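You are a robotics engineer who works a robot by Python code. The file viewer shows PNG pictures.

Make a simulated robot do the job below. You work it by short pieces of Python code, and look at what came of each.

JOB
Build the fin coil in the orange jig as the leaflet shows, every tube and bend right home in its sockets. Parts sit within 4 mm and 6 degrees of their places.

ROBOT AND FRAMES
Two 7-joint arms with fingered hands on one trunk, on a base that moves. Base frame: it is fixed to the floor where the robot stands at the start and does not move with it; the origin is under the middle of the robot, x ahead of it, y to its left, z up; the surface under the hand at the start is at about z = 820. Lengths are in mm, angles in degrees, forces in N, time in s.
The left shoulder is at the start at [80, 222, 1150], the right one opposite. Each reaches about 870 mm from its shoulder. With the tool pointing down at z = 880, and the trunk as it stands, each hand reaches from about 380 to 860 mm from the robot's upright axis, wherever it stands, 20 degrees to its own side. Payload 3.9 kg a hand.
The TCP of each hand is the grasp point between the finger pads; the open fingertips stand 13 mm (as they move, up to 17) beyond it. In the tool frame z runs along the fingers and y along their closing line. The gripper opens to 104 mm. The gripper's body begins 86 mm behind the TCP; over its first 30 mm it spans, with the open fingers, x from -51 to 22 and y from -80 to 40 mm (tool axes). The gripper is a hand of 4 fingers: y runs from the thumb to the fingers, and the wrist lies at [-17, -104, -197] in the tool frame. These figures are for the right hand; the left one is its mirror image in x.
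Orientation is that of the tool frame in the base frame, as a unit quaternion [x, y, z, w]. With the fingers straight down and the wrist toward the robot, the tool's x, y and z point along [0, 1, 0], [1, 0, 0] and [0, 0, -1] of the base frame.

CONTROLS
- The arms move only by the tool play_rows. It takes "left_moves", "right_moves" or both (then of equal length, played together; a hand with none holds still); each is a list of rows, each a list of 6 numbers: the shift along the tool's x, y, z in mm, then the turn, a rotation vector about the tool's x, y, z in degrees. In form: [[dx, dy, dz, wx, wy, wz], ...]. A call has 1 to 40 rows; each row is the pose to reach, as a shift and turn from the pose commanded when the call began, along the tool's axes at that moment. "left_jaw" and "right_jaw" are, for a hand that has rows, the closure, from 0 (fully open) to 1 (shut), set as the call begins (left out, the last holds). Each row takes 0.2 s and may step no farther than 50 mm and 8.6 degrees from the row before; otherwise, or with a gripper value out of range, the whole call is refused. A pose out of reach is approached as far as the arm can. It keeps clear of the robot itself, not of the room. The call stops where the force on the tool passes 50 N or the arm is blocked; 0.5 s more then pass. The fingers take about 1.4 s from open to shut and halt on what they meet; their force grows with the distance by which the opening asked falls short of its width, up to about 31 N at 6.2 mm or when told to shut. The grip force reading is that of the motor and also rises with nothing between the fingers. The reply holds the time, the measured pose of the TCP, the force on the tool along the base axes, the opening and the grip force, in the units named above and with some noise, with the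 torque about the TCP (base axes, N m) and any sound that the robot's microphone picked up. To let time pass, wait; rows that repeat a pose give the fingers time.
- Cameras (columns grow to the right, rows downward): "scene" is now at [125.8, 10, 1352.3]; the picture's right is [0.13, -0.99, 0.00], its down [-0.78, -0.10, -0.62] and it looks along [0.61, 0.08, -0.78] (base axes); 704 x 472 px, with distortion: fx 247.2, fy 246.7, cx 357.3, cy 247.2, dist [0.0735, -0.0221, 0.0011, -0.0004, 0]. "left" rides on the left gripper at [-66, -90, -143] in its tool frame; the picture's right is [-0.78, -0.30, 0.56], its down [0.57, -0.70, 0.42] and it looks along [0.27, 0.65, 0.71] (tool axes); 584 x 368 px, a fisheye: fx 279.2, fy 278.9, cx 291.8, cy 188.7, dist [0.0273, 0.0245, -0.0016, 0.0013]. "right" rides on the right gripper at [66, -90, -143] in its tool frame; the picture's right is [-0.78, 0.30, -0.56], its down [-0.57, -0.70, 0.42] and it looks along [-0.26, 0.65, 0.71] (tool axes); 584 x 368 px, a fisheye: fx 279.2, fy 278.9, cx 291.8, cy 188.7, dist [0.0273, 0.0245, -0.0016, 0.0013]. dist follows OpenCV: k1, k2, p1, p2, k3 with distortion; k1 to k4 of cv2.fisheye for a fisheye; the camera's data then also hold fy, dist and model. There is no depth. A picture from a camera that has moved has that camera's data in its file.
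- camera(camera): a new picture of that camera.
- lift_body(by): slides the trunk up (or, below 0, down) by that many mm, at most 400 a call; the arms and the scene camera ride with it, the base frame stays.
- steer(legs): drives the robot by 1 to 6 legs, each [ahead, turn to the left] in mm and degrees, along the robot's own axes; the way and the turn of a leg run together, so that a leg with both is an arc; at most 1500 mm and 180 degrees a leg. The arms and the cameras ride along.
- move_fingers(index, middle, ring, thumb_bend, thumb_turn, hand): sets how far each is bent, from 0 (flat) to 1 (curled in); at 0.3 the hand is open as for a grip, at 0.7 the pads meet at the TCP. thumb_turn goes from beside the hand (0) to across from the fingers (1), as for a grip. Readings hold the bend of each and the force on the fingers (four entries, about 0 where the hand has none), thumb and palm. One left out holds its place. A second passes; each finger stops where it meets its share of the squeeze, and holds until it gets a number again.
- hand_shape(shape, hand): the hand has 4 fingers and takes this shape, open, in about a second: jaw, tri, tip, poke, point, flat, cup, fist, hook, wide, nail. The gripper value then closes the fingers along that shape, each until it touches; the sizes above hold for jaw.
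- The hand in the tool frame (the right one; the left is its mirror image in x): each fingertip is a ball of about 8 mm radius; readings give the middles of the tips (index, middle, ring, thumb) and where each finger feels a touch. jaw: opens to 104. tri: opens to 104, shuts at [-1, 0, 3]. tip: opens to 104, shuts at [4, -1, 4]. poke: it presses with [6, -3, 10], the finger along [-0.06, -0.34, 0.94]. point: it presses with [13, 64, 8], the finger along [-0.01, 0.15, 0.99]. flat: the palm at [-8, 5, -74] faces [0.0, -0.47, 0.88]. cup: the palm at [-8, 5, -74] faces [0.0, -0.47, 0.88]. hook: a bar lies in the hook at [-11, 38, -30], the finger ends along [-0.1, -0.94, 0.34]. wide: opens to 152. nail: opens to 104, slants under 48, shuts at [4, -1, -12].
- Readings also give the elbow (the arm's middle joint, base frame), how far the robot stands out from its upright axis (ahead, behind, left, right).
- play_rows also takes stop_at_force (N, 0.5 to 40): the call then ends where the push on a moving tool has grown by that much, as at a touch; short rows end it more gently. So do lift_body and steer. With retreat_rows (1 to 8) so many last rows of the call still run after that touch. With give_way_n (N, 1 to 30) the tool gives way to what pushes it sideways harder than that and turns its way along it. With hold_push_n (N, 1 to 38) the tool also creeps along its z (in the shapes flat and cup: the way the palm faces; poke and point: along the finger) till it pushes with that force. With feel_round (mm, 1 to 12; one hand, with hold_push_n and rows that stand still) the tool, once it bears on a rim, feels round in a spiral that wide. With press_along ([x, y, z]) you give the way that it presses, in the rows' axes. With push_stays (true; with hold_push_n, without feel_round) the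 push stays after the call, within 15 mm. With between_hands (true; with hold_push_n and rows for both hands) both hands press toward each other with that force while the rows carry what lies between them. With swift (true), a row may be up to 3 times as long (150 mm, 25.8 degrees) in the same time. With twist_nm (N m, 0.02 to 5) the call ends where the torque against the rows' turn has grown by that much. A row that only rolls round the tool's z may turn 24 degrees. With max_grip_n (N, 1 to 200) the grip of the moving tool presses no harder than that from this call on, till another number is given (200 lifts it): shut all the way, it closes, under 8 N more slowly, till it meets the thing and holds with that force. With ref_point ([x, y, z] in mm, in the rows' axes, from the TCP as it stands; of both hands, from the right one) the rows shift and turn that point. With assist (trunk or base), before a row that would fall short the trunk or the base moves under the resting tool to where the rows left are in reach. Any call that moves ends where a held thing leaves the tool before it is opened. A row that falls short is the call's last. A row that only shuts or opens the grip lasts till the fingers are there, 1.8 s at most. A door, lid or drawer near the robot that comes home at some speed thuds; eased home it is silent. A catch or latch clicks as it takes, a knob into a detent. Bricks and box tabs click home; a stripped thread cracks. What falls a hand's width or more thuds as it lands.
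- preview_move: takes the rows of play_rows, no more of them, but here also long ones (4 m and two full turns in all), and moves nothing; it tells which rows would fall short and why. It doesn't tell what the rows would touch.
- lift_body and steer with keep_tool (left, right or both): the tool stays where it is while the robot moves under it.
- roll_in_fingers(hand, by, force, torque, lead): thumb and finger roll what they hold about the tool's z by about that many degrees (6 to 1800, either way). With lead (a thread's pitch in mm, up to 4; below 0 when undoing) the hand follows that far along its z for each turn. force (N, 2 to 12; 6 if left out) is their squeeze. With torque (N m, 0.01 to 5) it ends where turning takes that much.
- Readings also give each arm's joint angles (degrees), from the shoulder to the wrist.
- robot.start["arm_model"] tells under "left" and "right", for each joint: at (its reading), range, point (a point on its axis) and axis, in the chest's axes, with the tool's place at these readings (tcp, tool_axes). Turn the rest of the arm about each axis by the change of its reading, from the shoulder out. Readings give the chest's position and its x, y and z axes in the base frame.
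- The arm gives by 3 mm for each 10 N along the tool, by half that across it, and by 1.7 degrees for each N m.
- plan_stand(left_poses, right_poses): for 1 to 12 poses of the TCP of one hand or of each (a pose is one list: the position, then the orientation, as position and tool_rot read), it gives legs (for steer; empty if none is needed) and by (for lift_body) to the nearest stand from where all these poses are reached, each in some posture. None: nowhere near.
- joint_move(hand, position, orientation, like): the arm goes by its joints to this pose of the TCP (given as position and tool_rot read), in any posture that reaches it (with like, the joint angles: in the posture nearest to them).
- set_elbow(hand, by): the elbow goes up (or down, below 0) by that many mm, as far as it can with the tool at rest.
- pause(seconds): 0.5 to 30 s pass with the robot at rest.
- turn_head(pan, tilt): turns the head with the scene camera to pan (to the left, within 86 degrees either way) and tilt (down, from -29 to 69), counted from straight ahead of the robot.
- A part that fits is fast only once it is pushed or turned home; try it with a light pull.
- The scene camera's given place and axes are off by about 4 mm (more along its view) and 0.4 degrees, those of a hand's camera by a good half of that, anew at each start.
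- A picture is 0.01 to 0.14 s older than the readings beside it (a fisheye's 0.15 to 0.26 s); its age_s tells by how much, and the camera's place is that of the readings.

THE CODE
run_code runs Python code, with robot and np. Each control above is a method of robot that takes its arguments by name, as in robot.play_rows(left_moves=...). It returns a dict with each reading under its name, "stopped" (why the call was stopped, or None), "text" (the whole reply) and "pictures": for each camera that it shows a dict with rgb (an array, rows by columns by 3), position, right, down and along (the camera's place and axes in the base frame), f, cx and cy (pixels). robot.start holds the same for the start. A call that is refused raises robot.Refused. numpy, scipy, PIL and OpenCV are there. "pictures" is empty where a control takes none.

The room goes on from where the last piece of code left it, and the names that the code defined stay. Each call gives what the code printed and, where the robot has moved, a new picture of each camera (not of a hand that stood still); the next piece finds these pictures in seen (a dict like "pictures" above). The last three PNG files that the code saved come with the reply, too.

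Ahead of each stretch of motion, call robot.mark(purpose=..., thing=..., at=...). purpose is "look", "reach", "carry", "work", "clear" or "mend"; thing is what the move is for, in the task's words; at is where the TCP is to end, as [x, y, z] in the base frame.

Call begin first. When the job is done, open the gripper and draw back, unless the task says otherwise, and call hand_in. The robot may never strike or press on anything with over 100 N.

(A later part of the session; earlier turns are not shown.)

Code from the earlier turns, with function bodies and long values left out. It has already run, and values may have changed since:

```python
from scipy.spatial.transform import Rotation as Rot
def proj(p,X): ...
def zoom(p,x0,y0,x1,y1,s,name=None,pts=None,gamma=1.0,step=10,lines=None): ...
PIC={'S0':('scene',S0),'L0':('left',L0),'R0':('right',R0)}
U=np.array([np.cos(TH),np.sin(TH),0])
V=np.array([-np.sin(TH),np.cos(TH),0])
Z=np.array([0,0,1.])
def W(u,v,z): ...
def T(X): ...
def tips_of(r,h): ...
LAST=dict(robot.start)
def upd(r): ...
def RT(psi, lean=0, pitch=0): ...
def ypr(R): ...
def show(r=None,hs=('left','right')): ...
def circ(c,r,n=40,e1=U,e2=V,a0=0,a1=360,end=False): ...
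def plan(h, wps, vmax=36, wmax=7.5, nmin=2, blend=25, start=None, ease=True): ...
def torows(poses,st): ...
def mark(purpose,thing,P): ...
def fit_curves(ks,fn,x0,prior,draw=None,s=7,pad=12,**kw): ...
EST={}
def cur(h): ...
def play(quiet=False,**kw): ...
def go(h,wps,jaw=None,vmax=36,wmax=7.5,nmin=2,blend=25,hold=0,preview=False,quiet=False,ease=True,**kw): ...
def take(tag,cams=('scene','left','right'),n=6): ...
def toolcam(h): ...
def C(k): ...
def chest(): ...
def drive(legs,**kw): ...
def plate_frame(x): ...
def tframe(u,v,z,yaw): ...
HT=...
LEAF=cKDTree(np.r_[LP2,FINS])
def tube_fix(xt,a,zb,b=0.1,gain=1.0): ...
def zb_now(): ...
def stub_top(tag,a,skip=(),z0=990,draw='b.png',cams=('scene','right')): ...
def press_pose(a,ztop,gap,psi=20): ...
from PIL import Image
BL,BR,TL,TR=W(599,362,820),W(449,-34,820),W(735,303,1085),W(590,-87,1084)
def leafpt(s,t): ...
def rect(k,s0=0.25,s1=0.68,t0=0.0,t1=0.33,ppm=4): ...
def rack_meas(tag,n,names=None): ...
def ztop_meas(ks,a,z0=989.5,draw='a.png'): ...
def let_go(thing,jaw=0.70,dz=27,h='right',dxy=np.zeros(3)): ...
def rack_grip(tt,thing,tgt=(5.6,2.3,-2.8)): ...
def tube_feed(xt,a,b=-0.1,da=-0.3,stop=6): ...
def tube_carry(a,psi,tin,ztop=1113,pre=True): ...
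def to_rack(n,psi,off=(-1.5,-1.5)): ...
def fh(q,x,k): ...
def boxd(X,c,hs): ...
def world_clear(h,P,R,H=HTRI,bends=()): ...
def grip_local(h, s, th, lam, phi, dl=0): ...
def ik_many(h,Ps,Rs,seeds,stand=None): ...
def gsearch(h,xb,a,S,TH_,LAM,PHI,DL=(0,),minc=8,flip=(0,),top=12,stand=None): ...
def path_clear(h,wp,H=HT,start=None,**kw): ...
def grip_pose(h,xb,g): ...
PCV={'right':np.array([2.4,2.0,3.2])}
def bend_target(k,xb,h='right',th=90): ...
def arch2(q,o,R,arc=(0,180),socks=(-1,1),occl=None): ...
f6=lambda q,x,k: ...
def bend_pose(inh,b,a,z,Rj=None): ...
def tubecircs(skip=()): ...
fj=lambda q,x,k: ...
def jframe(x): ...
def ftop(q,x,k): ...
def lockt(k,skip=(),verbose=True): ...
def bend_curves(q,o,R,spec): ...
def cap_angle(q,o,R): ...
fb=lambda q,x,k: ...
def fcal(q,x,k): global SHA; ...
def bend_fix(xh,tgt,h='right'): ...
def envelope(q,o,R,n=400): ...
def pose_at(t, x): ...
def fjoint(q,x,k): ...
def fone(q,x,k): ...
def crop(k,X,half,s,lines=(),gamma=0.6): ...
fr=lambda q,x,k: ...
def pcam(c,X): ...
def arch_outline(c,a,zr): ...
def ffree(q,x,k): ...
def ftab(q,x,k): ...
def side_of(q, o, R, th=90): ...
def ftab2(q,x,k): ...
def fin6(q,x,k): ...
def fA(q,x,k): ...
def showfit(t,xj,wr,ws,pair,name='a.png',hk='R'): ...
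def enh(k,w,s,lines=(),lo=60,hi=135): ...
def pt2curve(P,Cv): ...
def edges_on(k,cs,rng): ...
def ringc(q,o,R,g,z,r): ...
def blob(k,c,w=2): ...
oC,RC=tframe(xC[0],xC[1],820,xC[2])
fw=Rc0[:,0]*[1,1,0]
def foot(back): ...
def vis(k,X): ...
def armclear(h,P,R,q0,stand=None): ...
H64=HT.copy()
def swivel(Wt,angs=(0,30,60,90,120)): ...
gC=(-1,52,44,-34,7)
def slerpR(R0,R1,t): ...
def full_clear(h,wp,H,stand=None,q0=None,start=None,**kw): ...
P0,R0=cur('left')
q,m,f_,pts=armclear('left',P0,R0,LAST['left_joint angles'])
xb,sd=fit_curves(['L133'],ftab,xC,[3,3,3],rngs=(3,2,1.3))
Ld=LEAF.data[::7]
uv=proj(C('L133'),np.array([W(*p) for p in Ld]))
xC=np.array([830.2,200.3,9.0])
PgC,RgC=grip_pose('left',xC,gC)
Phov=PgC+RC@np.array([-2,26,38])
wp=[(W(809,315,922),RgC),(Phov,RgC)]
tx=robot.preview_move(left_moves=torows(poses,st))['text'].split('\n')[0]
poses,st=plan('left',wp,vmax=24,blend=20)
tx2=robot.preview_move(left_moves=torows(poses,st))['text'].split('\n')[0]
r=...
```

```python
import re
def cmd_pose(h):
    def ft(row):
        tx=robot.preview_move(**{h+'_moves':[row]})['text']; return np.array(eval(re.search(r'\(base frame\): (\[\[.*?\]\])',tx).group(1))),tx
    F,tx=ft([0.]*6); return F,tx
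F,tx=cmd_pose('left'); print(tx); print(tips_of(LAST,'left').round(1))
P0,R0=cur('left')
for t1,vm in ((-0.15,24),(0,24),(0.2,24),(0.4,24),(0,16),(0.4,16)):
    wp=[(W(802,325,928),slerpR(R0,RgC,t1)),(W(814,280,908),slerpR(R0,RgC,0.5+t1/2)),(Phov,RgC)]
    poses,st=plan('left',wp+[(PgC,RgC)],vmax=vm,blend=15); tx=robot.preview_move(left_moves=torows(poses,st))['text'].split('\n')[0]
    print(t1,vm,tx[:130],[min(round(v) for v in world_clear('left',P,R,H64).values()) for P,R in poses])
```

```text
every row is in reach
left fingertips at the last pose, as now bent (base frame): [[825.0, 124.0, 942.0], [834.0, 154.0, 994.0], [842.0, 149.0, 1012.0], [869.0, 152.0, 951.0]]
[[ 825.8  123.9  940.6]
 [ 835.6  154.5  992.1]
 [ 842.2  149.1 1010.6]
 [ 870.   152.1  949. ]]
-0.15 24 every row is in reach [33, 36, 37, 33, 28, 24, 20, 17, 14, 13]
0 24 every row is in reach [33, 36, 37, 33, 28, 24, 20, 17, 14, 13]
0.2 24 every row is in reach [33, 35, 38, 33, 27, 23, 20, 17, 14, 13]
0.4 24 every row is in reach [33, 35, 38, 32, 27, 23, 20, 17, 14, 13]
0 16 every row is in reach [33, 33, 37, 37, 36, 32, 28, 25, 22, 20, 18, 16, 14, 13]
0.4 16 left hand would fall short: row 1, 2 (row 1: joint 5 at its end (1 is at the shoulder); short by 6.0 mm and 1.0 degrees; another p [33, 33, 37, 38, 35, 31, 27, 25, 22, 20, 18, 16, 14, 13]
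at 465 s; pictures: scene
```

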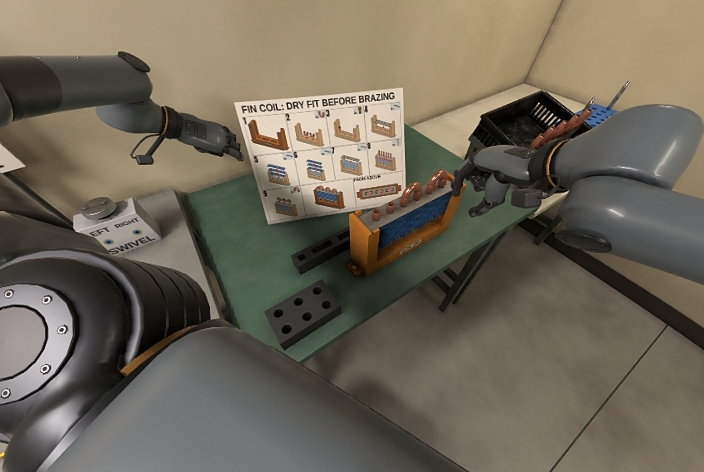

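```python
t1=-0.15; wp=[(W(802,325,928),slerpR(R0,RgC,t1)),(W(814,280,908),slerpR(R0,RgC,0.5+t1/2)),(Phov,RgC)]
poses,st=plan('left',wp,vmax=22,blend=15); tx=robot.preview_move(left_moves=torows(poses,st))['text'].split('\n')[0]; print(tx)
if 'every row' in tx:
    r=go('left',wp,vmax=22,blend=15,hold=3)
    take(134,('scene','left'),n=10)
    zoom(PIC['L134'][1],220,150,400,290,7,'a.png',gamma=0.7,lines=envelope(C('L134'),*tframe(xC[0],xC[1],820,xC[2])))
```

```text
every row is in reach
t 467.5 stopped None
left T [818.6 236.1 892.4] ypr [-142.4   48.9   10.7] F(T) [ 0.9 -0.2 -0.6] M [-0.01 -0.01  0.  ] w 36.6 grip 0.1 tip
   tips [[-8.2, 25.2, 3.8], [11.2, -3.9, -45.8], [29.6, -6.5, -54.2], [0.0, -27.2, 2.9]] ff [0.1, 0.1, 0.0, 0.0, 0.0, 0.0] bend [0.57, 0.93, 0.95, 0.56, 1.0]
   q [51.2, 82.3, -63.5, 50.3, 151.5, -48.0, -139.4] elbow [ 483.  551. 1153.]
    ['left_mean force: [-0.03, -0.4, 0.04]', 'right_mean force: [0.25, -0.13, -0.3]', "left joints allow a turn about the tool's z of: [360.0, -360.0]"]
at 468 s; pictures: scene, left, a.png
```

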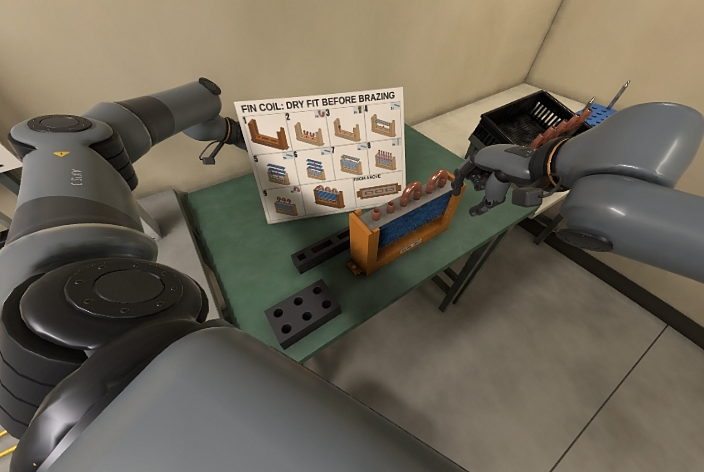

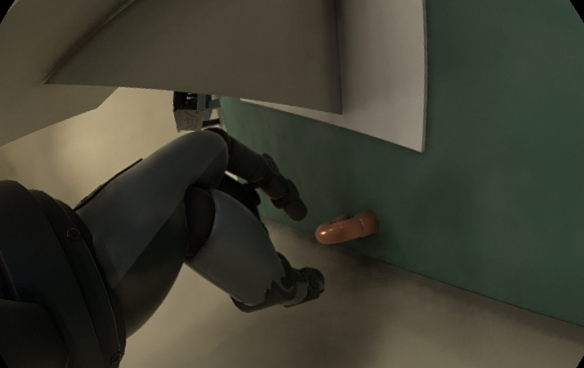

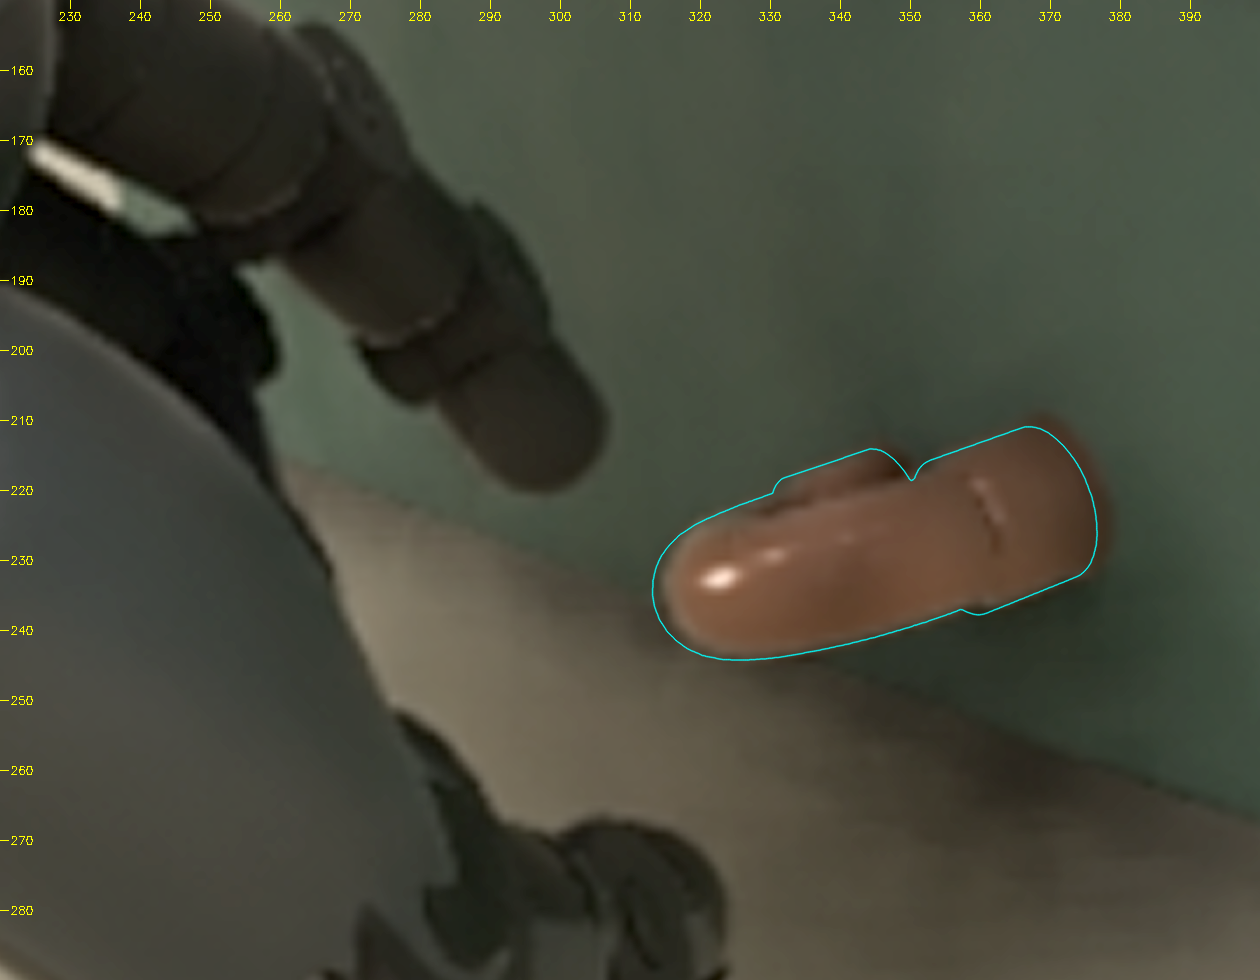

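```python
def ftabz(q,x,k):
    o,R=tframe(x[0],x[1],x[3],x[2]); return bend_curves(q,o,R,[('arch',0,5,80),('arch',1,5,80),('sock',1,0,2,10),('sock',1,1,2,10),('ring',1,0,9.8,-75,75),('cap',cap_angle(q,o,R),-70,70),('sock',-1,side_of(q,o,R,10),2,10)])
xb4,sd=fit_curves(['L134'],ftabz,[*xC,820],[2,2.5,2,0.8],rngs=(3,2,1.2),draw='a.png',s=5); print(xb4.round(2),sd.round(2))
Pk,Rk=PIC['L134'][1]['tcp']; o,Rb=tframe(xb4[0],xb4[1],xb4[3],xb4[2]); cpt=o+Rb@np.array([0,19*np.cos(np.radians(52)),14.6+19*np.sin(np.radians(52))]); ttL=(cpt-Pk)@Rk; print(ttL.round(1))
def ball(q,c,r):
    v=c-q['position']; v/=np.linalg.norm(v); e1=np.cross(v,[0,0,1.]); e1/=np.linalg.norm(e1); return proj(q,circ(c,r,30,e1,np.cross(v,e1)))
ims=[]
for k,h,tips in (('L134','left',[[-8.6,25.2,3.9],[0,-27.2,2.9]]),('R124','right',[[9.1,25.2,3.9],[0,-27.4,2.8]])):
    q=toolcam(h); x0=270 if h=='left' else 250
    ims.append(zoom(PIC[k][1],x0,185,x0+64,300,9,None,gamma=0.55,lines=[ball(q,np.array(t,float),6.6) for t in tips]))
Image.fromarray(np.hstack(ims)).save('b.png')
```

```text
[829.46 202.49   9.52 819.48] [0.32 0.93 0.54 0.53]
[-17.8  15.3  43.2]
at 468 s; pictures: a.png, b.png
```

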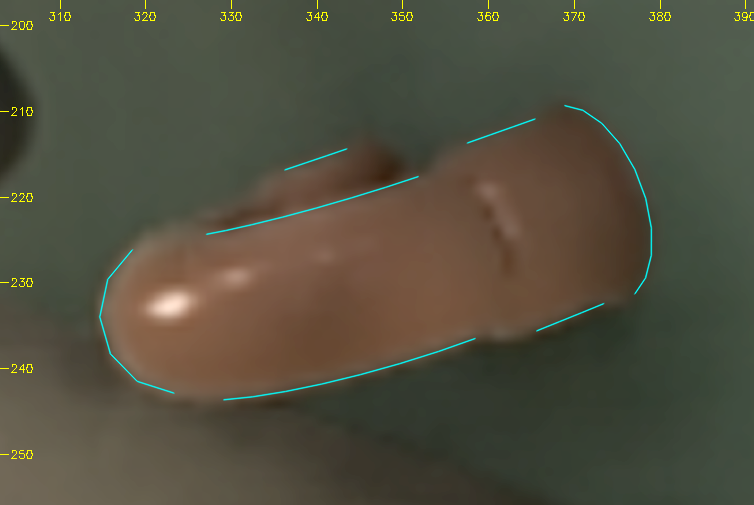

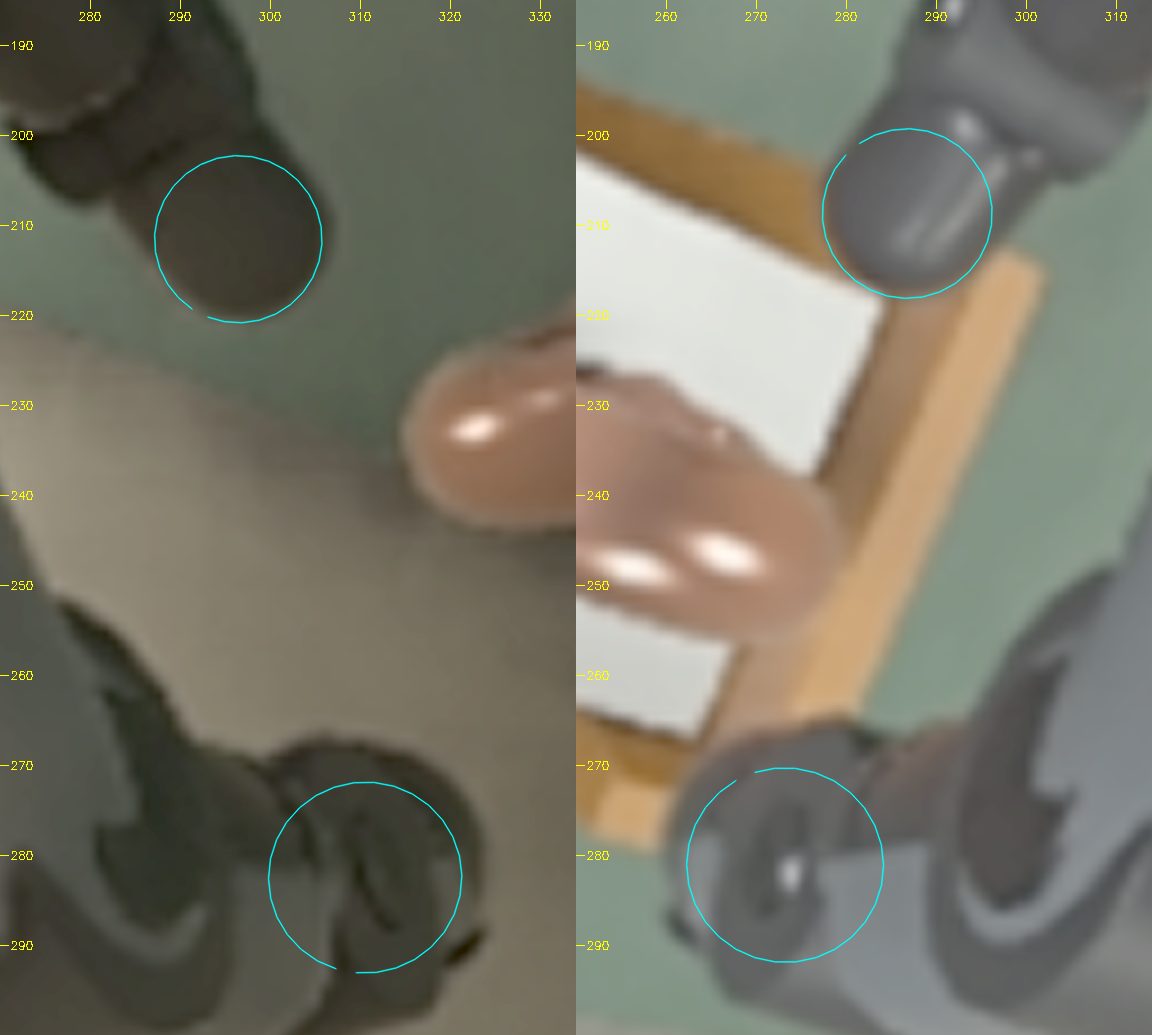

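```python
PCV['left']=np.array([-2.2,1.6,3.1])
P0,R0=cur('left'); Pg2=P0+R0@(ttL-PCV['left']); print(T(Pg2),T(PgC),{k:round(v) for k,v in world_clear('left',Pg2,R0,H64).items()})
wp=[(Pg2+RC@np.array([0,13,19]),R0),(Pg2,R0)]
poses,st=plan('left',wp,vmax=6,blend=3); tx=robot.preview_move(left_moves=torows(poses,st))['text'].split('\n')[0]; print(tx)
if 'every row' in tx:
    mark('reach','third top bend',Pg2); r=go('left',wp,vmax=6,blend=3,hold=2,stop_at_force=3)
    take(135,('left',),n=10)
    xb5,sd=fit_curves(['L135'],ftabz,xb4,[2,1.5,1.5,0.8],rngs=(3,2,1.2)); print(xb5.round(2),sd.round(2))
    Pk,Rk=PIC['L135'][1]['tcp']; o,Rb=tframe(xb5[0],xb5[1],xb5[3],xb5[2]); ttL=(o+Rb@np.array([0,19*np.cos(np.radians(52)),14.6+19*np.sin(np.radians(52))])-Pk)@Rk; print(ttL.round(1))
    zoom(PIC['L135'][1],235,175,385,300,8,'a.png',gamma=0.6,lines=envelope(C('L135'),o,Rb))
```

```text
[828.13 215.67 852.36] [827.1  210.94 853.41] {'jig': 376, 'leaf': 32, 'table': 13, 'wall': 12, 'rack': 310, 'box': 162}
every row is in reach
t 470.1 stopped None
left T [828.5 214.8 852.8] ypr [-142.7   48.8   10.6] F(T) [-0.3  0.6  0.6] M [-0.01 -0.01 -0.01] w 36.6 grip 0.0 tip
   tips [[-8.2, 25.2, 3.8], [11.2, -3.9, -45.8], [29.6, -6.5, -54.2], [0.0, -27.2, 2.9]] ff [0.0, 0.0, 0.1, 0.0, 0.0, 0.1] bend [0.57, 0.93, 0.95, 0.56, 1.0]
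   q [47.5, 68.7, -47.1, 35.2, 136.5, -53.3, -140.9] elbow [ 481.  507. 1108.]
    ['left_mean force: [-0.14, 0.56, 0.17]', 'right_mean force: [-0.08, 0.12, 0.26]', "left joints allow a turn about the tool's z of: [360.0, -360.0]"]
[829.52 201.79   9.15 819.21] [0.24 0.76 0.49 0.37]
[-2.5  2.2  3.2]
at 470 s; pictures: scene, left, a.png
```

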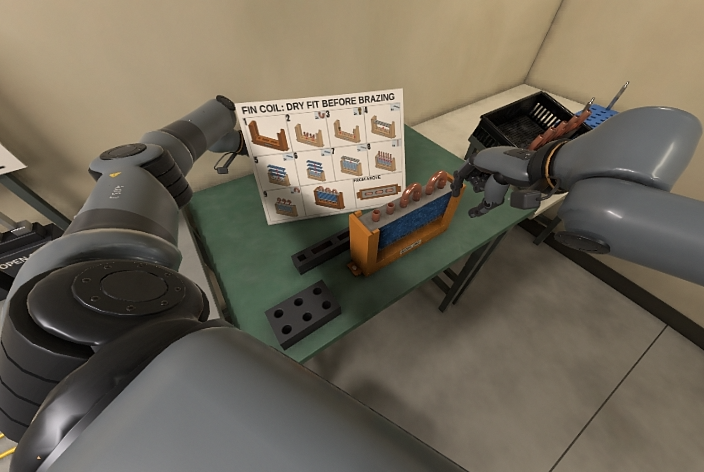

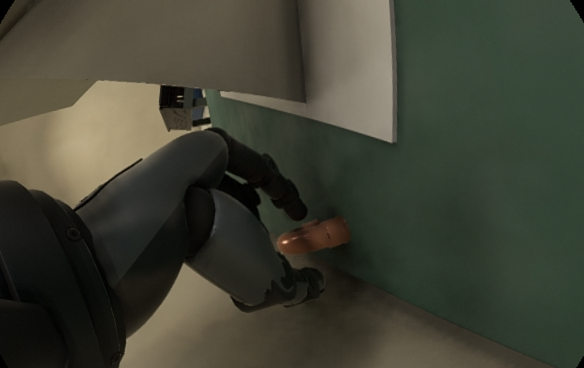

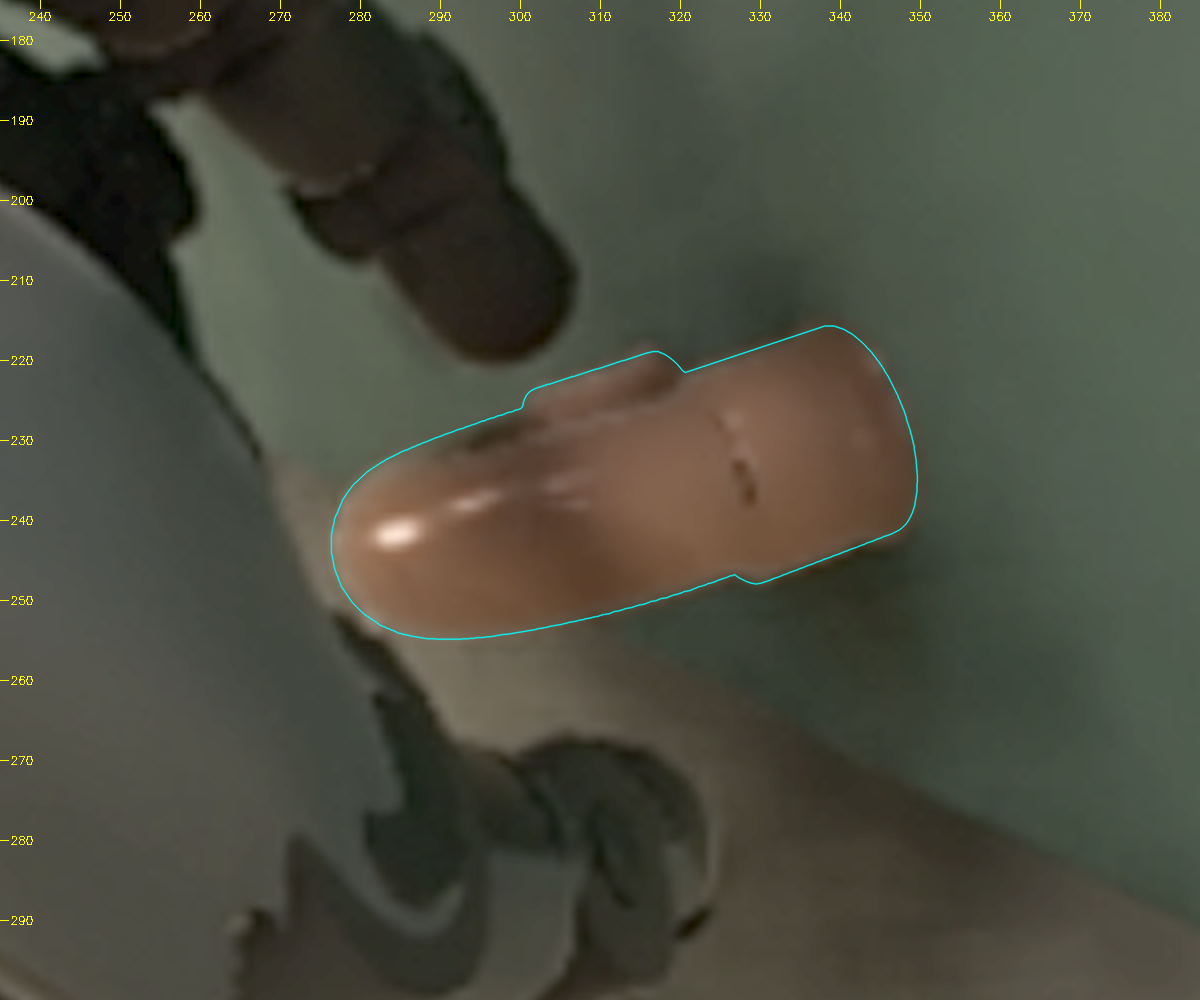

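```python
r=play(left_moves=[[-0.2,0.4,0,0,0,0]]*5,left_jaw=1.0,max_grip_n=13)
take(136,('left',),n=10); zoom(PIC['L136'][1],235,175,385,300,8,'a.png',gamma=0.6,lines=envelope(C('L136'),o,Rb))
```

```text
t 472.6 stopped None
left T [828.5 214.8 852.7] ypr [-142.7   48.8   10.6] F(T) [ 0.5 -0.5  0.5] M [ 0.02 -0.01  0.01] w 11.4 grip 13.3 tip
   tips [[-8.0, 11.7, 4.2], [10.9, -3.0, -56.9], [29.4, -5.9, -63.0], [0.9, -13.9, 2.5]] ff [12.5, 0.0, 0.1, 0.0, 12.5, 0.1] bend [0.68, 1.0, 1.0, 0.66, 1.0]
   q [47.5, 68.7, -47.1, 35.3, 136.5, -53.3, -140.9] elbow [ 481.  507. 1108.]
    ['left_mean force: [0.29, 0.2, -0.03]', 'left_touch: [[-5.4, 7.2, 3.3], -, -, [-1.0, -8.4, 2.9]]', 'right_mean force: [-0.45, -0.1, -0.21]', "left joints allow a turn about the tool's z of: [360.0, -360.0]"]
at 473 s; pictures: scene, left, a.png
```

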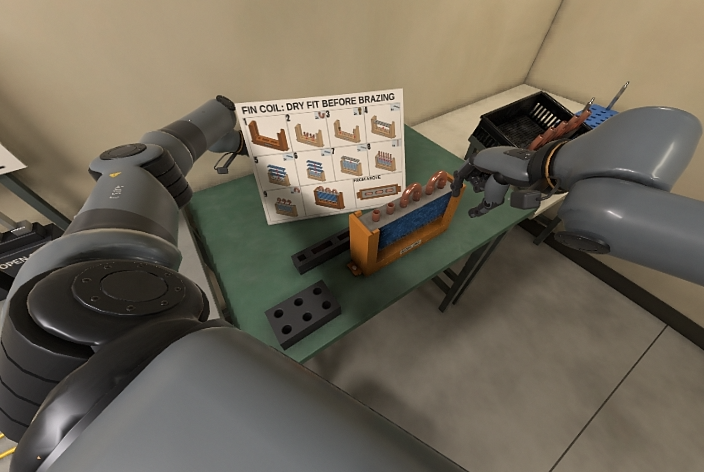

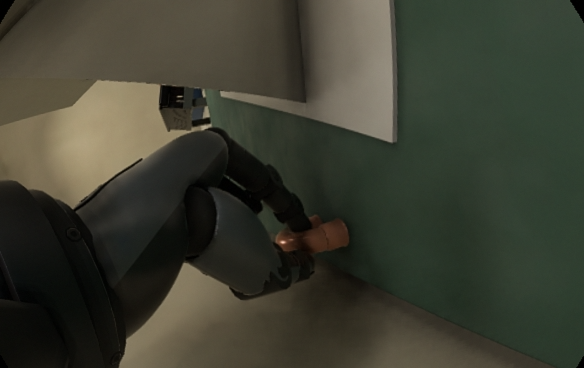

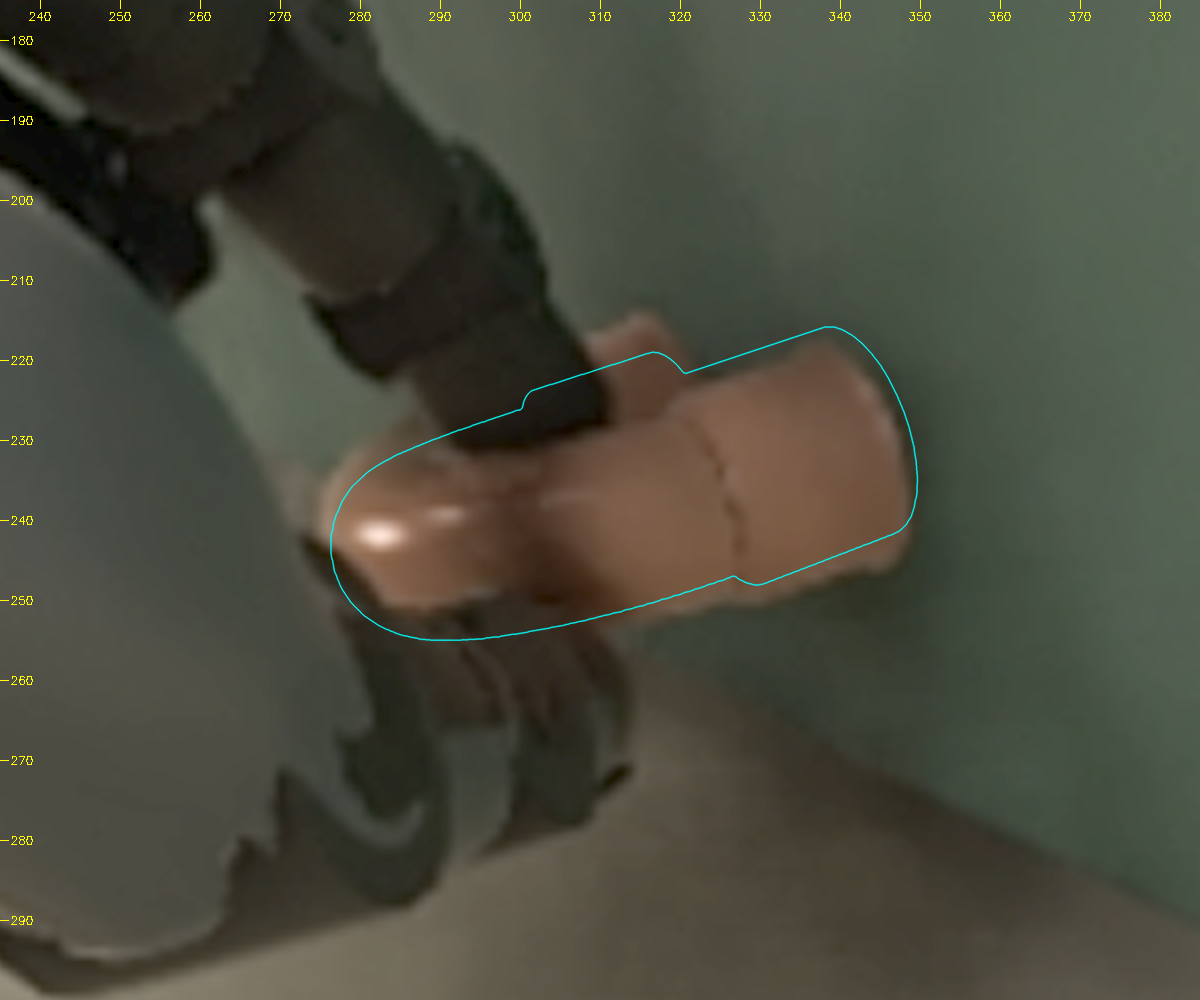

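```python
def fL6(q,x,k):
    o,R=plate_frame(x); u_=side_of(q,o,R,10); return bend_curves(q,o,R,[('arch',u_,0,25),('arch',1-u_,0,25),('sock',1,0,2,10),('sock',1,1,2,10),('ring',1,0,9.8,-75,75),('cap',cap_angle(q,o,R),-70 if False else -10,70),('sock',-1,u_,1,7),('ring',-1,0,9.8,55,90) if False else ('sock',-1,u_,1,4)])
x6,sd=fit_curves(['L136'],lambda q,x,k:fL6(q,x,k)[:5]+fL6(q,x,k)[6:7],[828.5,201.5,820,-1,0,0],[2,1,0.7,5,3,1.5],rngs=(3,2,1.2)); print(x6.round(1),sd.round(2))
zoom(PIC['L136'][1],255,195,365,275,9,'a.png',gamma=0.6,lines=envelope(C('L136'),*plate_frame(x6)))
Pk,Rk=PIC['L136'][1]['tcp']; o,Rb=plate_frame(x6); INHC=((o-Pk)@Rk,Rk.T@Rb)
bs=np.array([[0,19*np.cos(t),14.6+19*np.sin(t)] for t in np.radians([0,45,90,135,180])]+[[0,-19,3],[0,19,3]])
HB=np.r_[HT,np.c_[(INHC[0]+bs@INHC[1].T)*[-1,1,1],np.full(7,10.)]]
P0,R0=cur('left'); Rout=RT(-135,40,8)
for end in ((560,380,1050),(600,400,1040),(520,350,1060)):
    wp=[(P0+RC@np.array([-3,14,36]),R0),(W(806,315,928),slerpR(R0,Rout,0.3)),(W(762,392,968),Rout),(W(680,425,1010),Rout),(W(*end),Rout)]
    poses,st=plan('left',wp,vmax=30,blend=22); tx=robot.preview_move(left_moves=torows(poses,st))['text'].split('\n')[0]; print(end,tx[:200])
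poses,st=full_clear('left',wp,HB,vmax=30,blend=22)
```

```text
[828.6 201.4 820.2   1.3  -0.6   0.6] [0.34 0.84 0.55 0.68 1.37 1.16]
(560, 380, 1050) every row is in reach
(600, 400, 1040) every row is in reach
(520, 350, 1060) every row is in reach
[826. 220. 866.] wrist [ 788.  379. 1019.] elb [ 475.  531. 1074.] 41 {'leaf': 35, 'table': 6, 'wall': 18, 'fleaf': 49, 'fwall': 38}
[822. 235. 889.] wrist [ 784.  393. 1042.] elb [ 472.  555. 1064.] 47 {'leaf': 43, 'table': 28, 'wall': 22, 'fleaf': 61, 'fwall': 42}
[817. 259. 902.] wrist [ 780.  416. 1057.] elb [ 467.  579. 1056.] 51 {'leaf': 54, 'table': 42, 'wall': 27, 'fwall': 46}
[812. 285. 914.] wrist [ 775.  440. 1071.] elb [ 461.  601. 1052.] 49 {'leaf': 41, 'table': 54, 'wall': 32, 'fwall': 51}
[805. 311. 926.] wrist [ 769.  464. 1085.] elb [ 455.  622. 1050.] 46 {'leaf': 36, 'table': 65, 'wall': 39, 'fwall': 57}
[795. 335. 938.] wrist [ 759.  485. 1100.] elb [ 448.  644. 1050.] 44 {'leaf': 33, 'wall': 50, 'fwall': 67}
[781. 358. 950.] wrist [ 747.  504. 1116.] elb [ 440.  666. 1053.] 43 {'leaf': 33, 'wall': 63, 'box': 59}
[768. 381. 962.] wrist [ 735.  522. 1132.] elb [ 431.  686. 1057.] 41 {'leaf': 46, 'box': 41, 'fbox': 62}
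[749. 397. 975.] wrist [ 716.  537. 1146.] elb [ 419.  705. 1057.] 40 {'leaf': 54, 'box': 31, 'fbox': 58}
[724. 407. 987.] wrist [ 692.  547. 1158.] elb [ 405.  722. 1052.] 38 {'leaf': 59, 'box': 35, 'fbox': 63}
[ 700.  417. 1000.] wrist [ 668.  557. 1171.] elb [ 391.  736. 1045.] 36 {'leaf': 53, 'box': 47, 'fbox': 69}
[ 675.  420. 1011.] wrist [ 643.  560. 1182.] elb [ 379.  745. 1039.] 33 {'leaf': 52, 'box': 68}
[ 650.  411. 1019.] wrist [ 618.  551. 1190.] elb [ 371.  748. 1033.] 27 {'leaf': 50}
[ 624.  399. 1027.] wrist [ 592.  539. 1198.] elb [ 366.  751. 1030.] 21 {'leaf': 59}
[ 599.  387. 1035.] wrist [ 567.  527. 1206.] elb [ 363.  753. 1029.] 16 {}
[ 573.  375. 1043.] wrist [ 541.  515. 1214.] elb [ 361.  759. 1034.] 11 {}
[ 548.  363. 1051.] wrist [ 516.  503. 1222.] elb [ 359.  771. 1055.] 7 {}
[ 529.  354. 1057.] wrist [ 497.  494. 1228.] elb [ 358.  781. 1077.] 3 {}
[ 520.  350. 1060.] wrist [ 488.  490. 1231.] elb [ 358.  785. 1087.] 2 {}
at 473 s; pictures: scene, a.png
```

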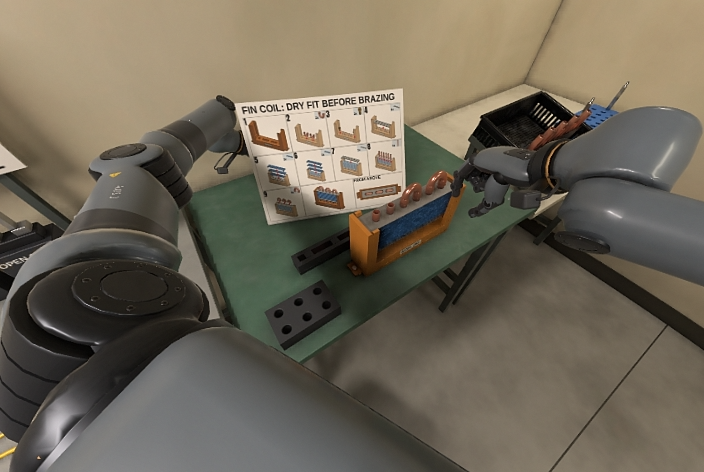

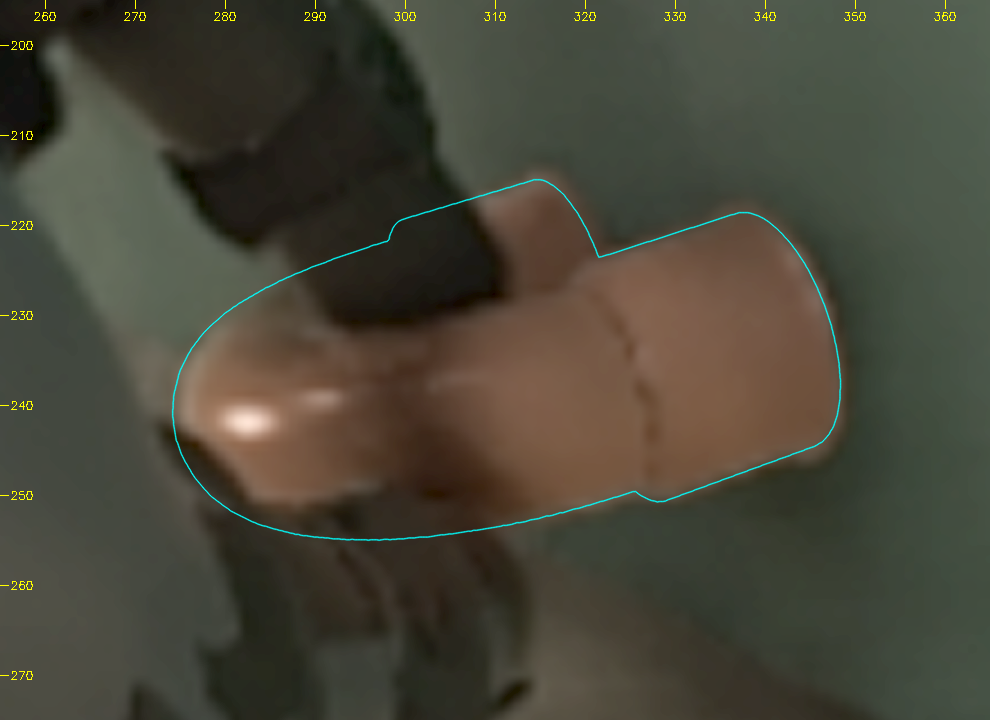

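```python
wp=[(P0+RC@np.array([-3,14,36]),R0),(W(806,315,928),slerpR(R0,Rout,0.3)),(W(762,388,966),Rout),(W(680,420,1008),Rout),(W(595,385,1040),Rout)]
poses,st=plan('left',wp,vmax=30,blend=22); tx=robot.preview_move(left_moves=torows(poses,st))['text'].split('\n')[0]; print(tx,[min(round(v) for k,v in world_clear('left',P,R,HB).items() if k!='table') for P,R in poses])
if 'every row' in tx:
    mark('carry','third top bend',bend_pose(INHC,0,76,978)[0]); r=go('left',wp,vmax=30,blend=22)
    take(137,('scene','left'),n=8); Pk,Rk=PIC['L137'][1]['tcp']
    zoom(PIC['L137'][1],255,195,365,275,9,'a.png',gamma=0.6,lines=envelope(C('L137'),Pk+Rk@INHC[0],Rk@INHC[1]))
```

```text
every row is in reach [18, 22, 27, 32, 36, 33, 32, 43, 35, 40, 49, 47, 48, 60, 74, 82]
t 476.7 stopped None
left T [ 594.4  385.2 1040.5] ypr [-134.9   40.     7.9] F(T) [ 0.7 -0.5 -0.5] M [-0.01  0.03 -0.03] w 11.5 grip 12.5 tip
   tips [[-8.0, 11.7, 4.2], [10.9, -1.6, -56.8], [29.9, -3.6, -64.8], [-0.3, -14.3, 2.9]] ff [12.3, 0.1, 0.0, 0.0, 12.1, 0.0] bend [0.68, 1.0, 1.0, 0.66, 1.0]
   q [73.1, 146.0, -80.9, 127.5, 144.9, -41.2, -104.1] elbow [ 319.  766. 1284.]
    ['left_touch: [[-6.5, 6.8, 2.6], -, -, [-1.4, -7.3, 3.1]]', "left joints allow a turn about the tool's z of: [140.0, 0.0]"]
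at 477 s; pictures: scene, left, a.png
```

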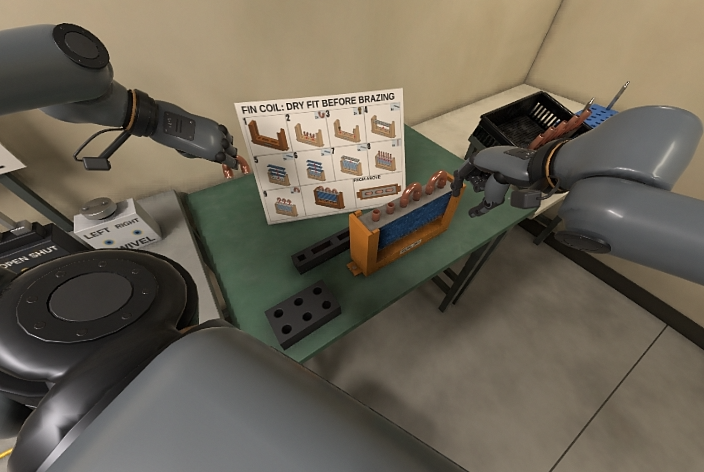

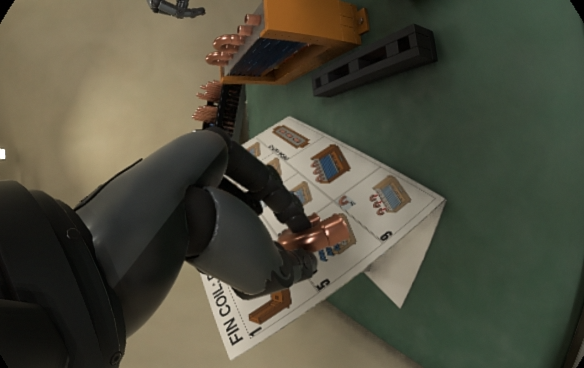

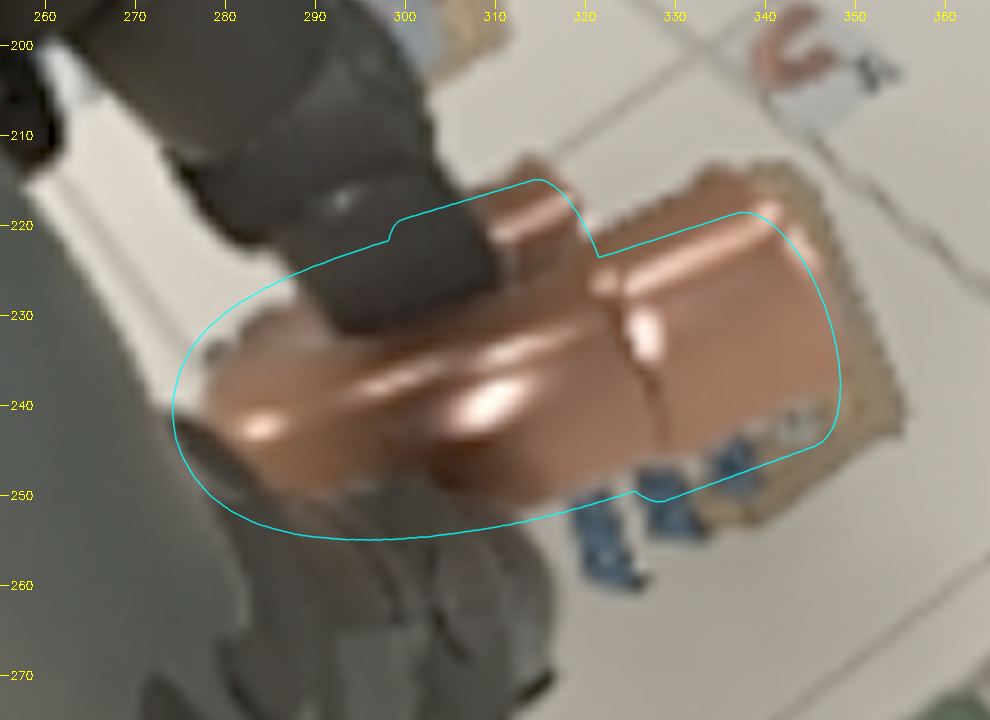

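```python
def inh_frame(k,inh,x):   # x: shift in bend axes about the pinch, then yaw, roll, tilt
    Pk,Rk=PIC[k][1]['tcp']; o=Pk+Rk@inh[0]; Rb=Rk@inh[1]; c=np.array([0,11.7,29.6]); R2=Rb@Rot.from_euler('ZYX',x[3:6],degrees=True).as_matrix(); return o+Rb@(c+x[:3])-R2@c,R2
def fLi(q,x,k):
    o,R=inh_frame('L137',INHC,x); u_=side_of(q,o,R,10); return bend_curves(q,o,R,[('arch',u_,0,25),('arch',1-u_,0,25),('sock',1,0,2,10),('sock',1,1,2,10),('ring',1,0,9.8,-75,75),('sock',-1,u_,1,7),('cap',cap_angle(q,o,R),-10,10)])
for xi in ([0,0,0,3,8,0],[0,0,0,5,10,-3]):
    xi_,sd=fit_curves(['L137'],fLi,xi,[1.2,0.7,1.2,5,5,3],rngs=(2.5,1.6,1.2)); print(xi_.round(1),sd.round(2))
o,Rb=inh_frame('L137',INHC,xi_)
i1=zoom(PIC['L137'][1],260,200,365,265,9,None,gamma=0.6,lines=envelope(C('L137'),o,Rb)); i2=zoom(PIC['S137'][1],212,148,262,188,18.9,None,gamma=0.7,lines=envelope(C('S137'),o,Rb)); w_=min(i1.shape[1],i2.shape[1]); Image.fromarray(np.vstack([i1[:,:w_],i2[:,:w_]])).save('a.png')
Pk,Rk=PIC['L137'][1]['tcp']; INH=((o-Pk)@Rk,Rk.T@Rb); Ph,Rh=bend_pose(INH,0,76,1003); print(T(Ph),ypr(Rh))
c0,Rc0=chest(); P0,R0=cur('left')
for back in (150,190,230,270):
    q=LAST['left_joint angles']; ms=[]
    for bk in np.linspace(0,back,6): m,qq,e=ik_many('left',[P0],[R0],[q],(c0-bk*fw,Rc0)); q=qq[0]; ms.append(round(m[0]))
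    for t in np.linspace(0.1,1,10): m,qq,e=ik_many('left',[P0+t*(Ph-25*Z-P0)],[slerpR(R0,Rh,t)],[q],(c0-back*fw,Rc0)); q=qq[0]; ms.append(round(m[0]))
    mr,qr,_=ik_many('right',[cur('right')[0]],[cur('right')[1]],[LAST['right_joint angles']],(c0-back*fw,Rc0))
    print(back,ms,q.round(),T(e[0][3]).round(),'right',round(mr[0]),qr[0].round())
```

```text
[ 0.4 -0.  -0.5  2.7  7.6  1.8] [0.44 0.63 0.38 0.78 1.16 1.4 ]
[ 0.6 -0.  -0.6  2.8  7.6  0.5] [0.44 0.64 0.39 0.73 1.23 1.59]
[ 333.84  176.08 1036.1 ] [-153.91   53.26   19.44]
150 [1, 7, 12, 18, 24, 30, 30, 25, 20, 17, 15, 13, 13, 13, 14, 15] [ 60.  81. -66. 129.  38. -42. -14.] [ 418.  667. 1171.] right 49 [ 85.  51. -74.  95.  79. -41.  22.]
190 [1, 8, 15, 23, 30, 38, 38, 33, 29, 25, 23, 22, 21, 21, 22, 24] [ 64.  76. -69. 120.  42. -40. -18.] [ 398.  674. 1170.] right 62 [ 86.  45. -73.  82.  86. -42.  12.]
230 [1, 9, 18, 28, 37, 39, 46, 42, 38, 34, 32, 31, 30, 30, 31, 33] [ 65.  70. -67. 111.  46. -40. -25.] [ 375.  681. 1156.] right 60 [ 87.  37. -70.  67.  91. -44.   1.]
270 [1, 11, 21, 32, 38, 44, 51, 52, 48, 44, 42, 41, 40, 40, 41, 43] [ 65.  63. -64. 101.  50. -41. -33.] [ 348.  687. 1139.] right 41 [ 89.  24. -65.  43.  96. -49. -15.]
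at 477 s; pictures: a.png
```

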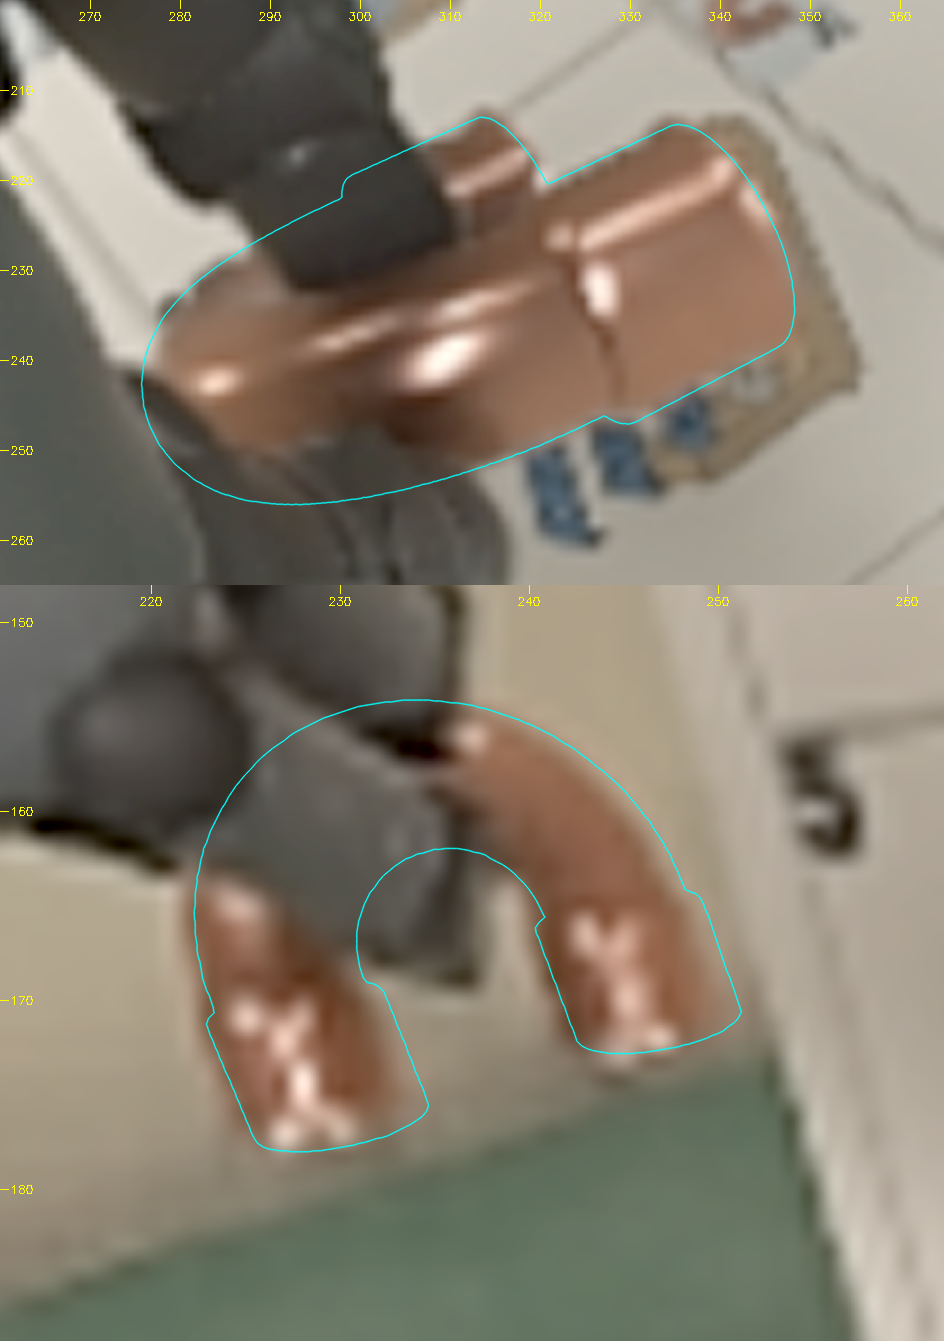

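```python
mark('carry','third top bend',bend_pose(INH,0,76,978)[0])
r=drive([[-220,0]],keep_tool='both'); show(r)
P0,R0=cur('left'); Ph,Rh=bend_pose(INH,0,76,1004)
wp=[(Ph+22*Z+25*U+25*V,Rh),(Ph+7*Z,Rh),(Ph,Rh)]
poses,st=plan('left',wp+[(Ph-27*Z,Rh)],vmax=32,blend=15); print(robot.preview_move(left_moves=torows(poses,st))['text'].split('\n')[0])
poses,st=full_clear('left',wp,HB,vmax=32,blend=15)
```

```text
None (array([-141. ,  699.6, 1151.8]), np.float64(-61.86)) [50.2, 712.0, -77.7]
t 481.8 stopped None
left T [ 595.6  384.  1040.8] ypr [-134.8   40.3    7.8] F(T) [ 0.3  0.4 -0.2] M [-0.01 -0.   -0.02] w 10.6 grip 13.1 tip
   tips [[-8.0, 11.7, 4.2], [10.9, -1.6, -56.8], [29.9, -3.6, -64.8], [0.0, -12.9, 3.4]] ff [12.3, 0.0, 0.0, 0.1, 12.1, 0.1] bend [0.67, 1.0, 1.0, 0.67, 1.0]
   q [69.0, 103.0, -69.9, 94.1, 124.1, -41.6, -85.4] elbow [ 360.  811. 1238.]
right T [ 228.4   50.6 1034.9] ypr [-15.1   0.3 -12.2] F(T) [ 0.  -0.8  0.7] M [-0.01  0.02  0.02] w 33.6 grip 0.0 tip
   tips [[9.3, 24.2, 4.1], [-11.1, -4.3, -46.0], [-28.9, -7.0, -53.8], [0.3, -25.6, 3.4]] ff [0.0, 0.0, 0.0, 0.1, 0.1, 0.1] bend [0.58, 0.93, 0.95, 0.57, 1.0]
   q [86.8, 39.0, -71.8, 71.1, 90.4, -42.9, 3.7] elbow [-228.  234. 1189.]
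    ['left_touch: [[-7.4, 8.2, 3.0], -, -, [-2.3, -7.6, 3.0]]']
every row is in reach
[ 583.  374. 1042.] wrist [ 549.  516. 1211.] elb [ 361.  812. 1239.] 43 {}
[ 557.  354. 1044.] wrist [ 522.  499. 1210.] elb [ 362.  811. 1237.] 42 {}
[ 531.  334. 1046.] wrist [ 495.  481. 1210.] elb [ 364.  808. 1234.] 37 {}
[ 506.  314. 1048.] wrist [ 468.  464. 1209.] elb [ 367.  801. 1230.] 34 {}
[ 480.  295. 1050.] wrist [ 441.  447. 1208.] elb [ 370.  792. 1224.] 31 {}
[ 454.  275. 1052.] wrist [ 414.  429. 1208.] elb [ 374.  780. 1217.] 28 {}
[ 428.  255. 1054.] wrist [ 387.  412. 1207.] elb [ 379.  765. 1208.] 27 {'jig': 65}
[ 403.  235. 1056.] wrist [ 360.  395. 1206.] elb [ 382.  746. 1198.] 27 {'jig': 49}
[ 377.  215. 1058.] wrist [ 334.  377. 1205.] elb [ 384.  725. 1187.] 27 {'jig': 42}
[ 353.  195. 1055.] wrist [ 309.  359. 1200.] elb [ 384.  702. 1175.] 27 {'jig': 28}
[ 338.  180. 1045.] wrist [ 294.  344. 1190.] elb [ 382.  683. 1163.] 29 {'jig': 16}
[ 334.  176. 1037.] wrist [ 290.  340. 1182.] elb [ 381.  679. 1157.] 30 {'jig': 8}
at 482 s; pictures: scene
```

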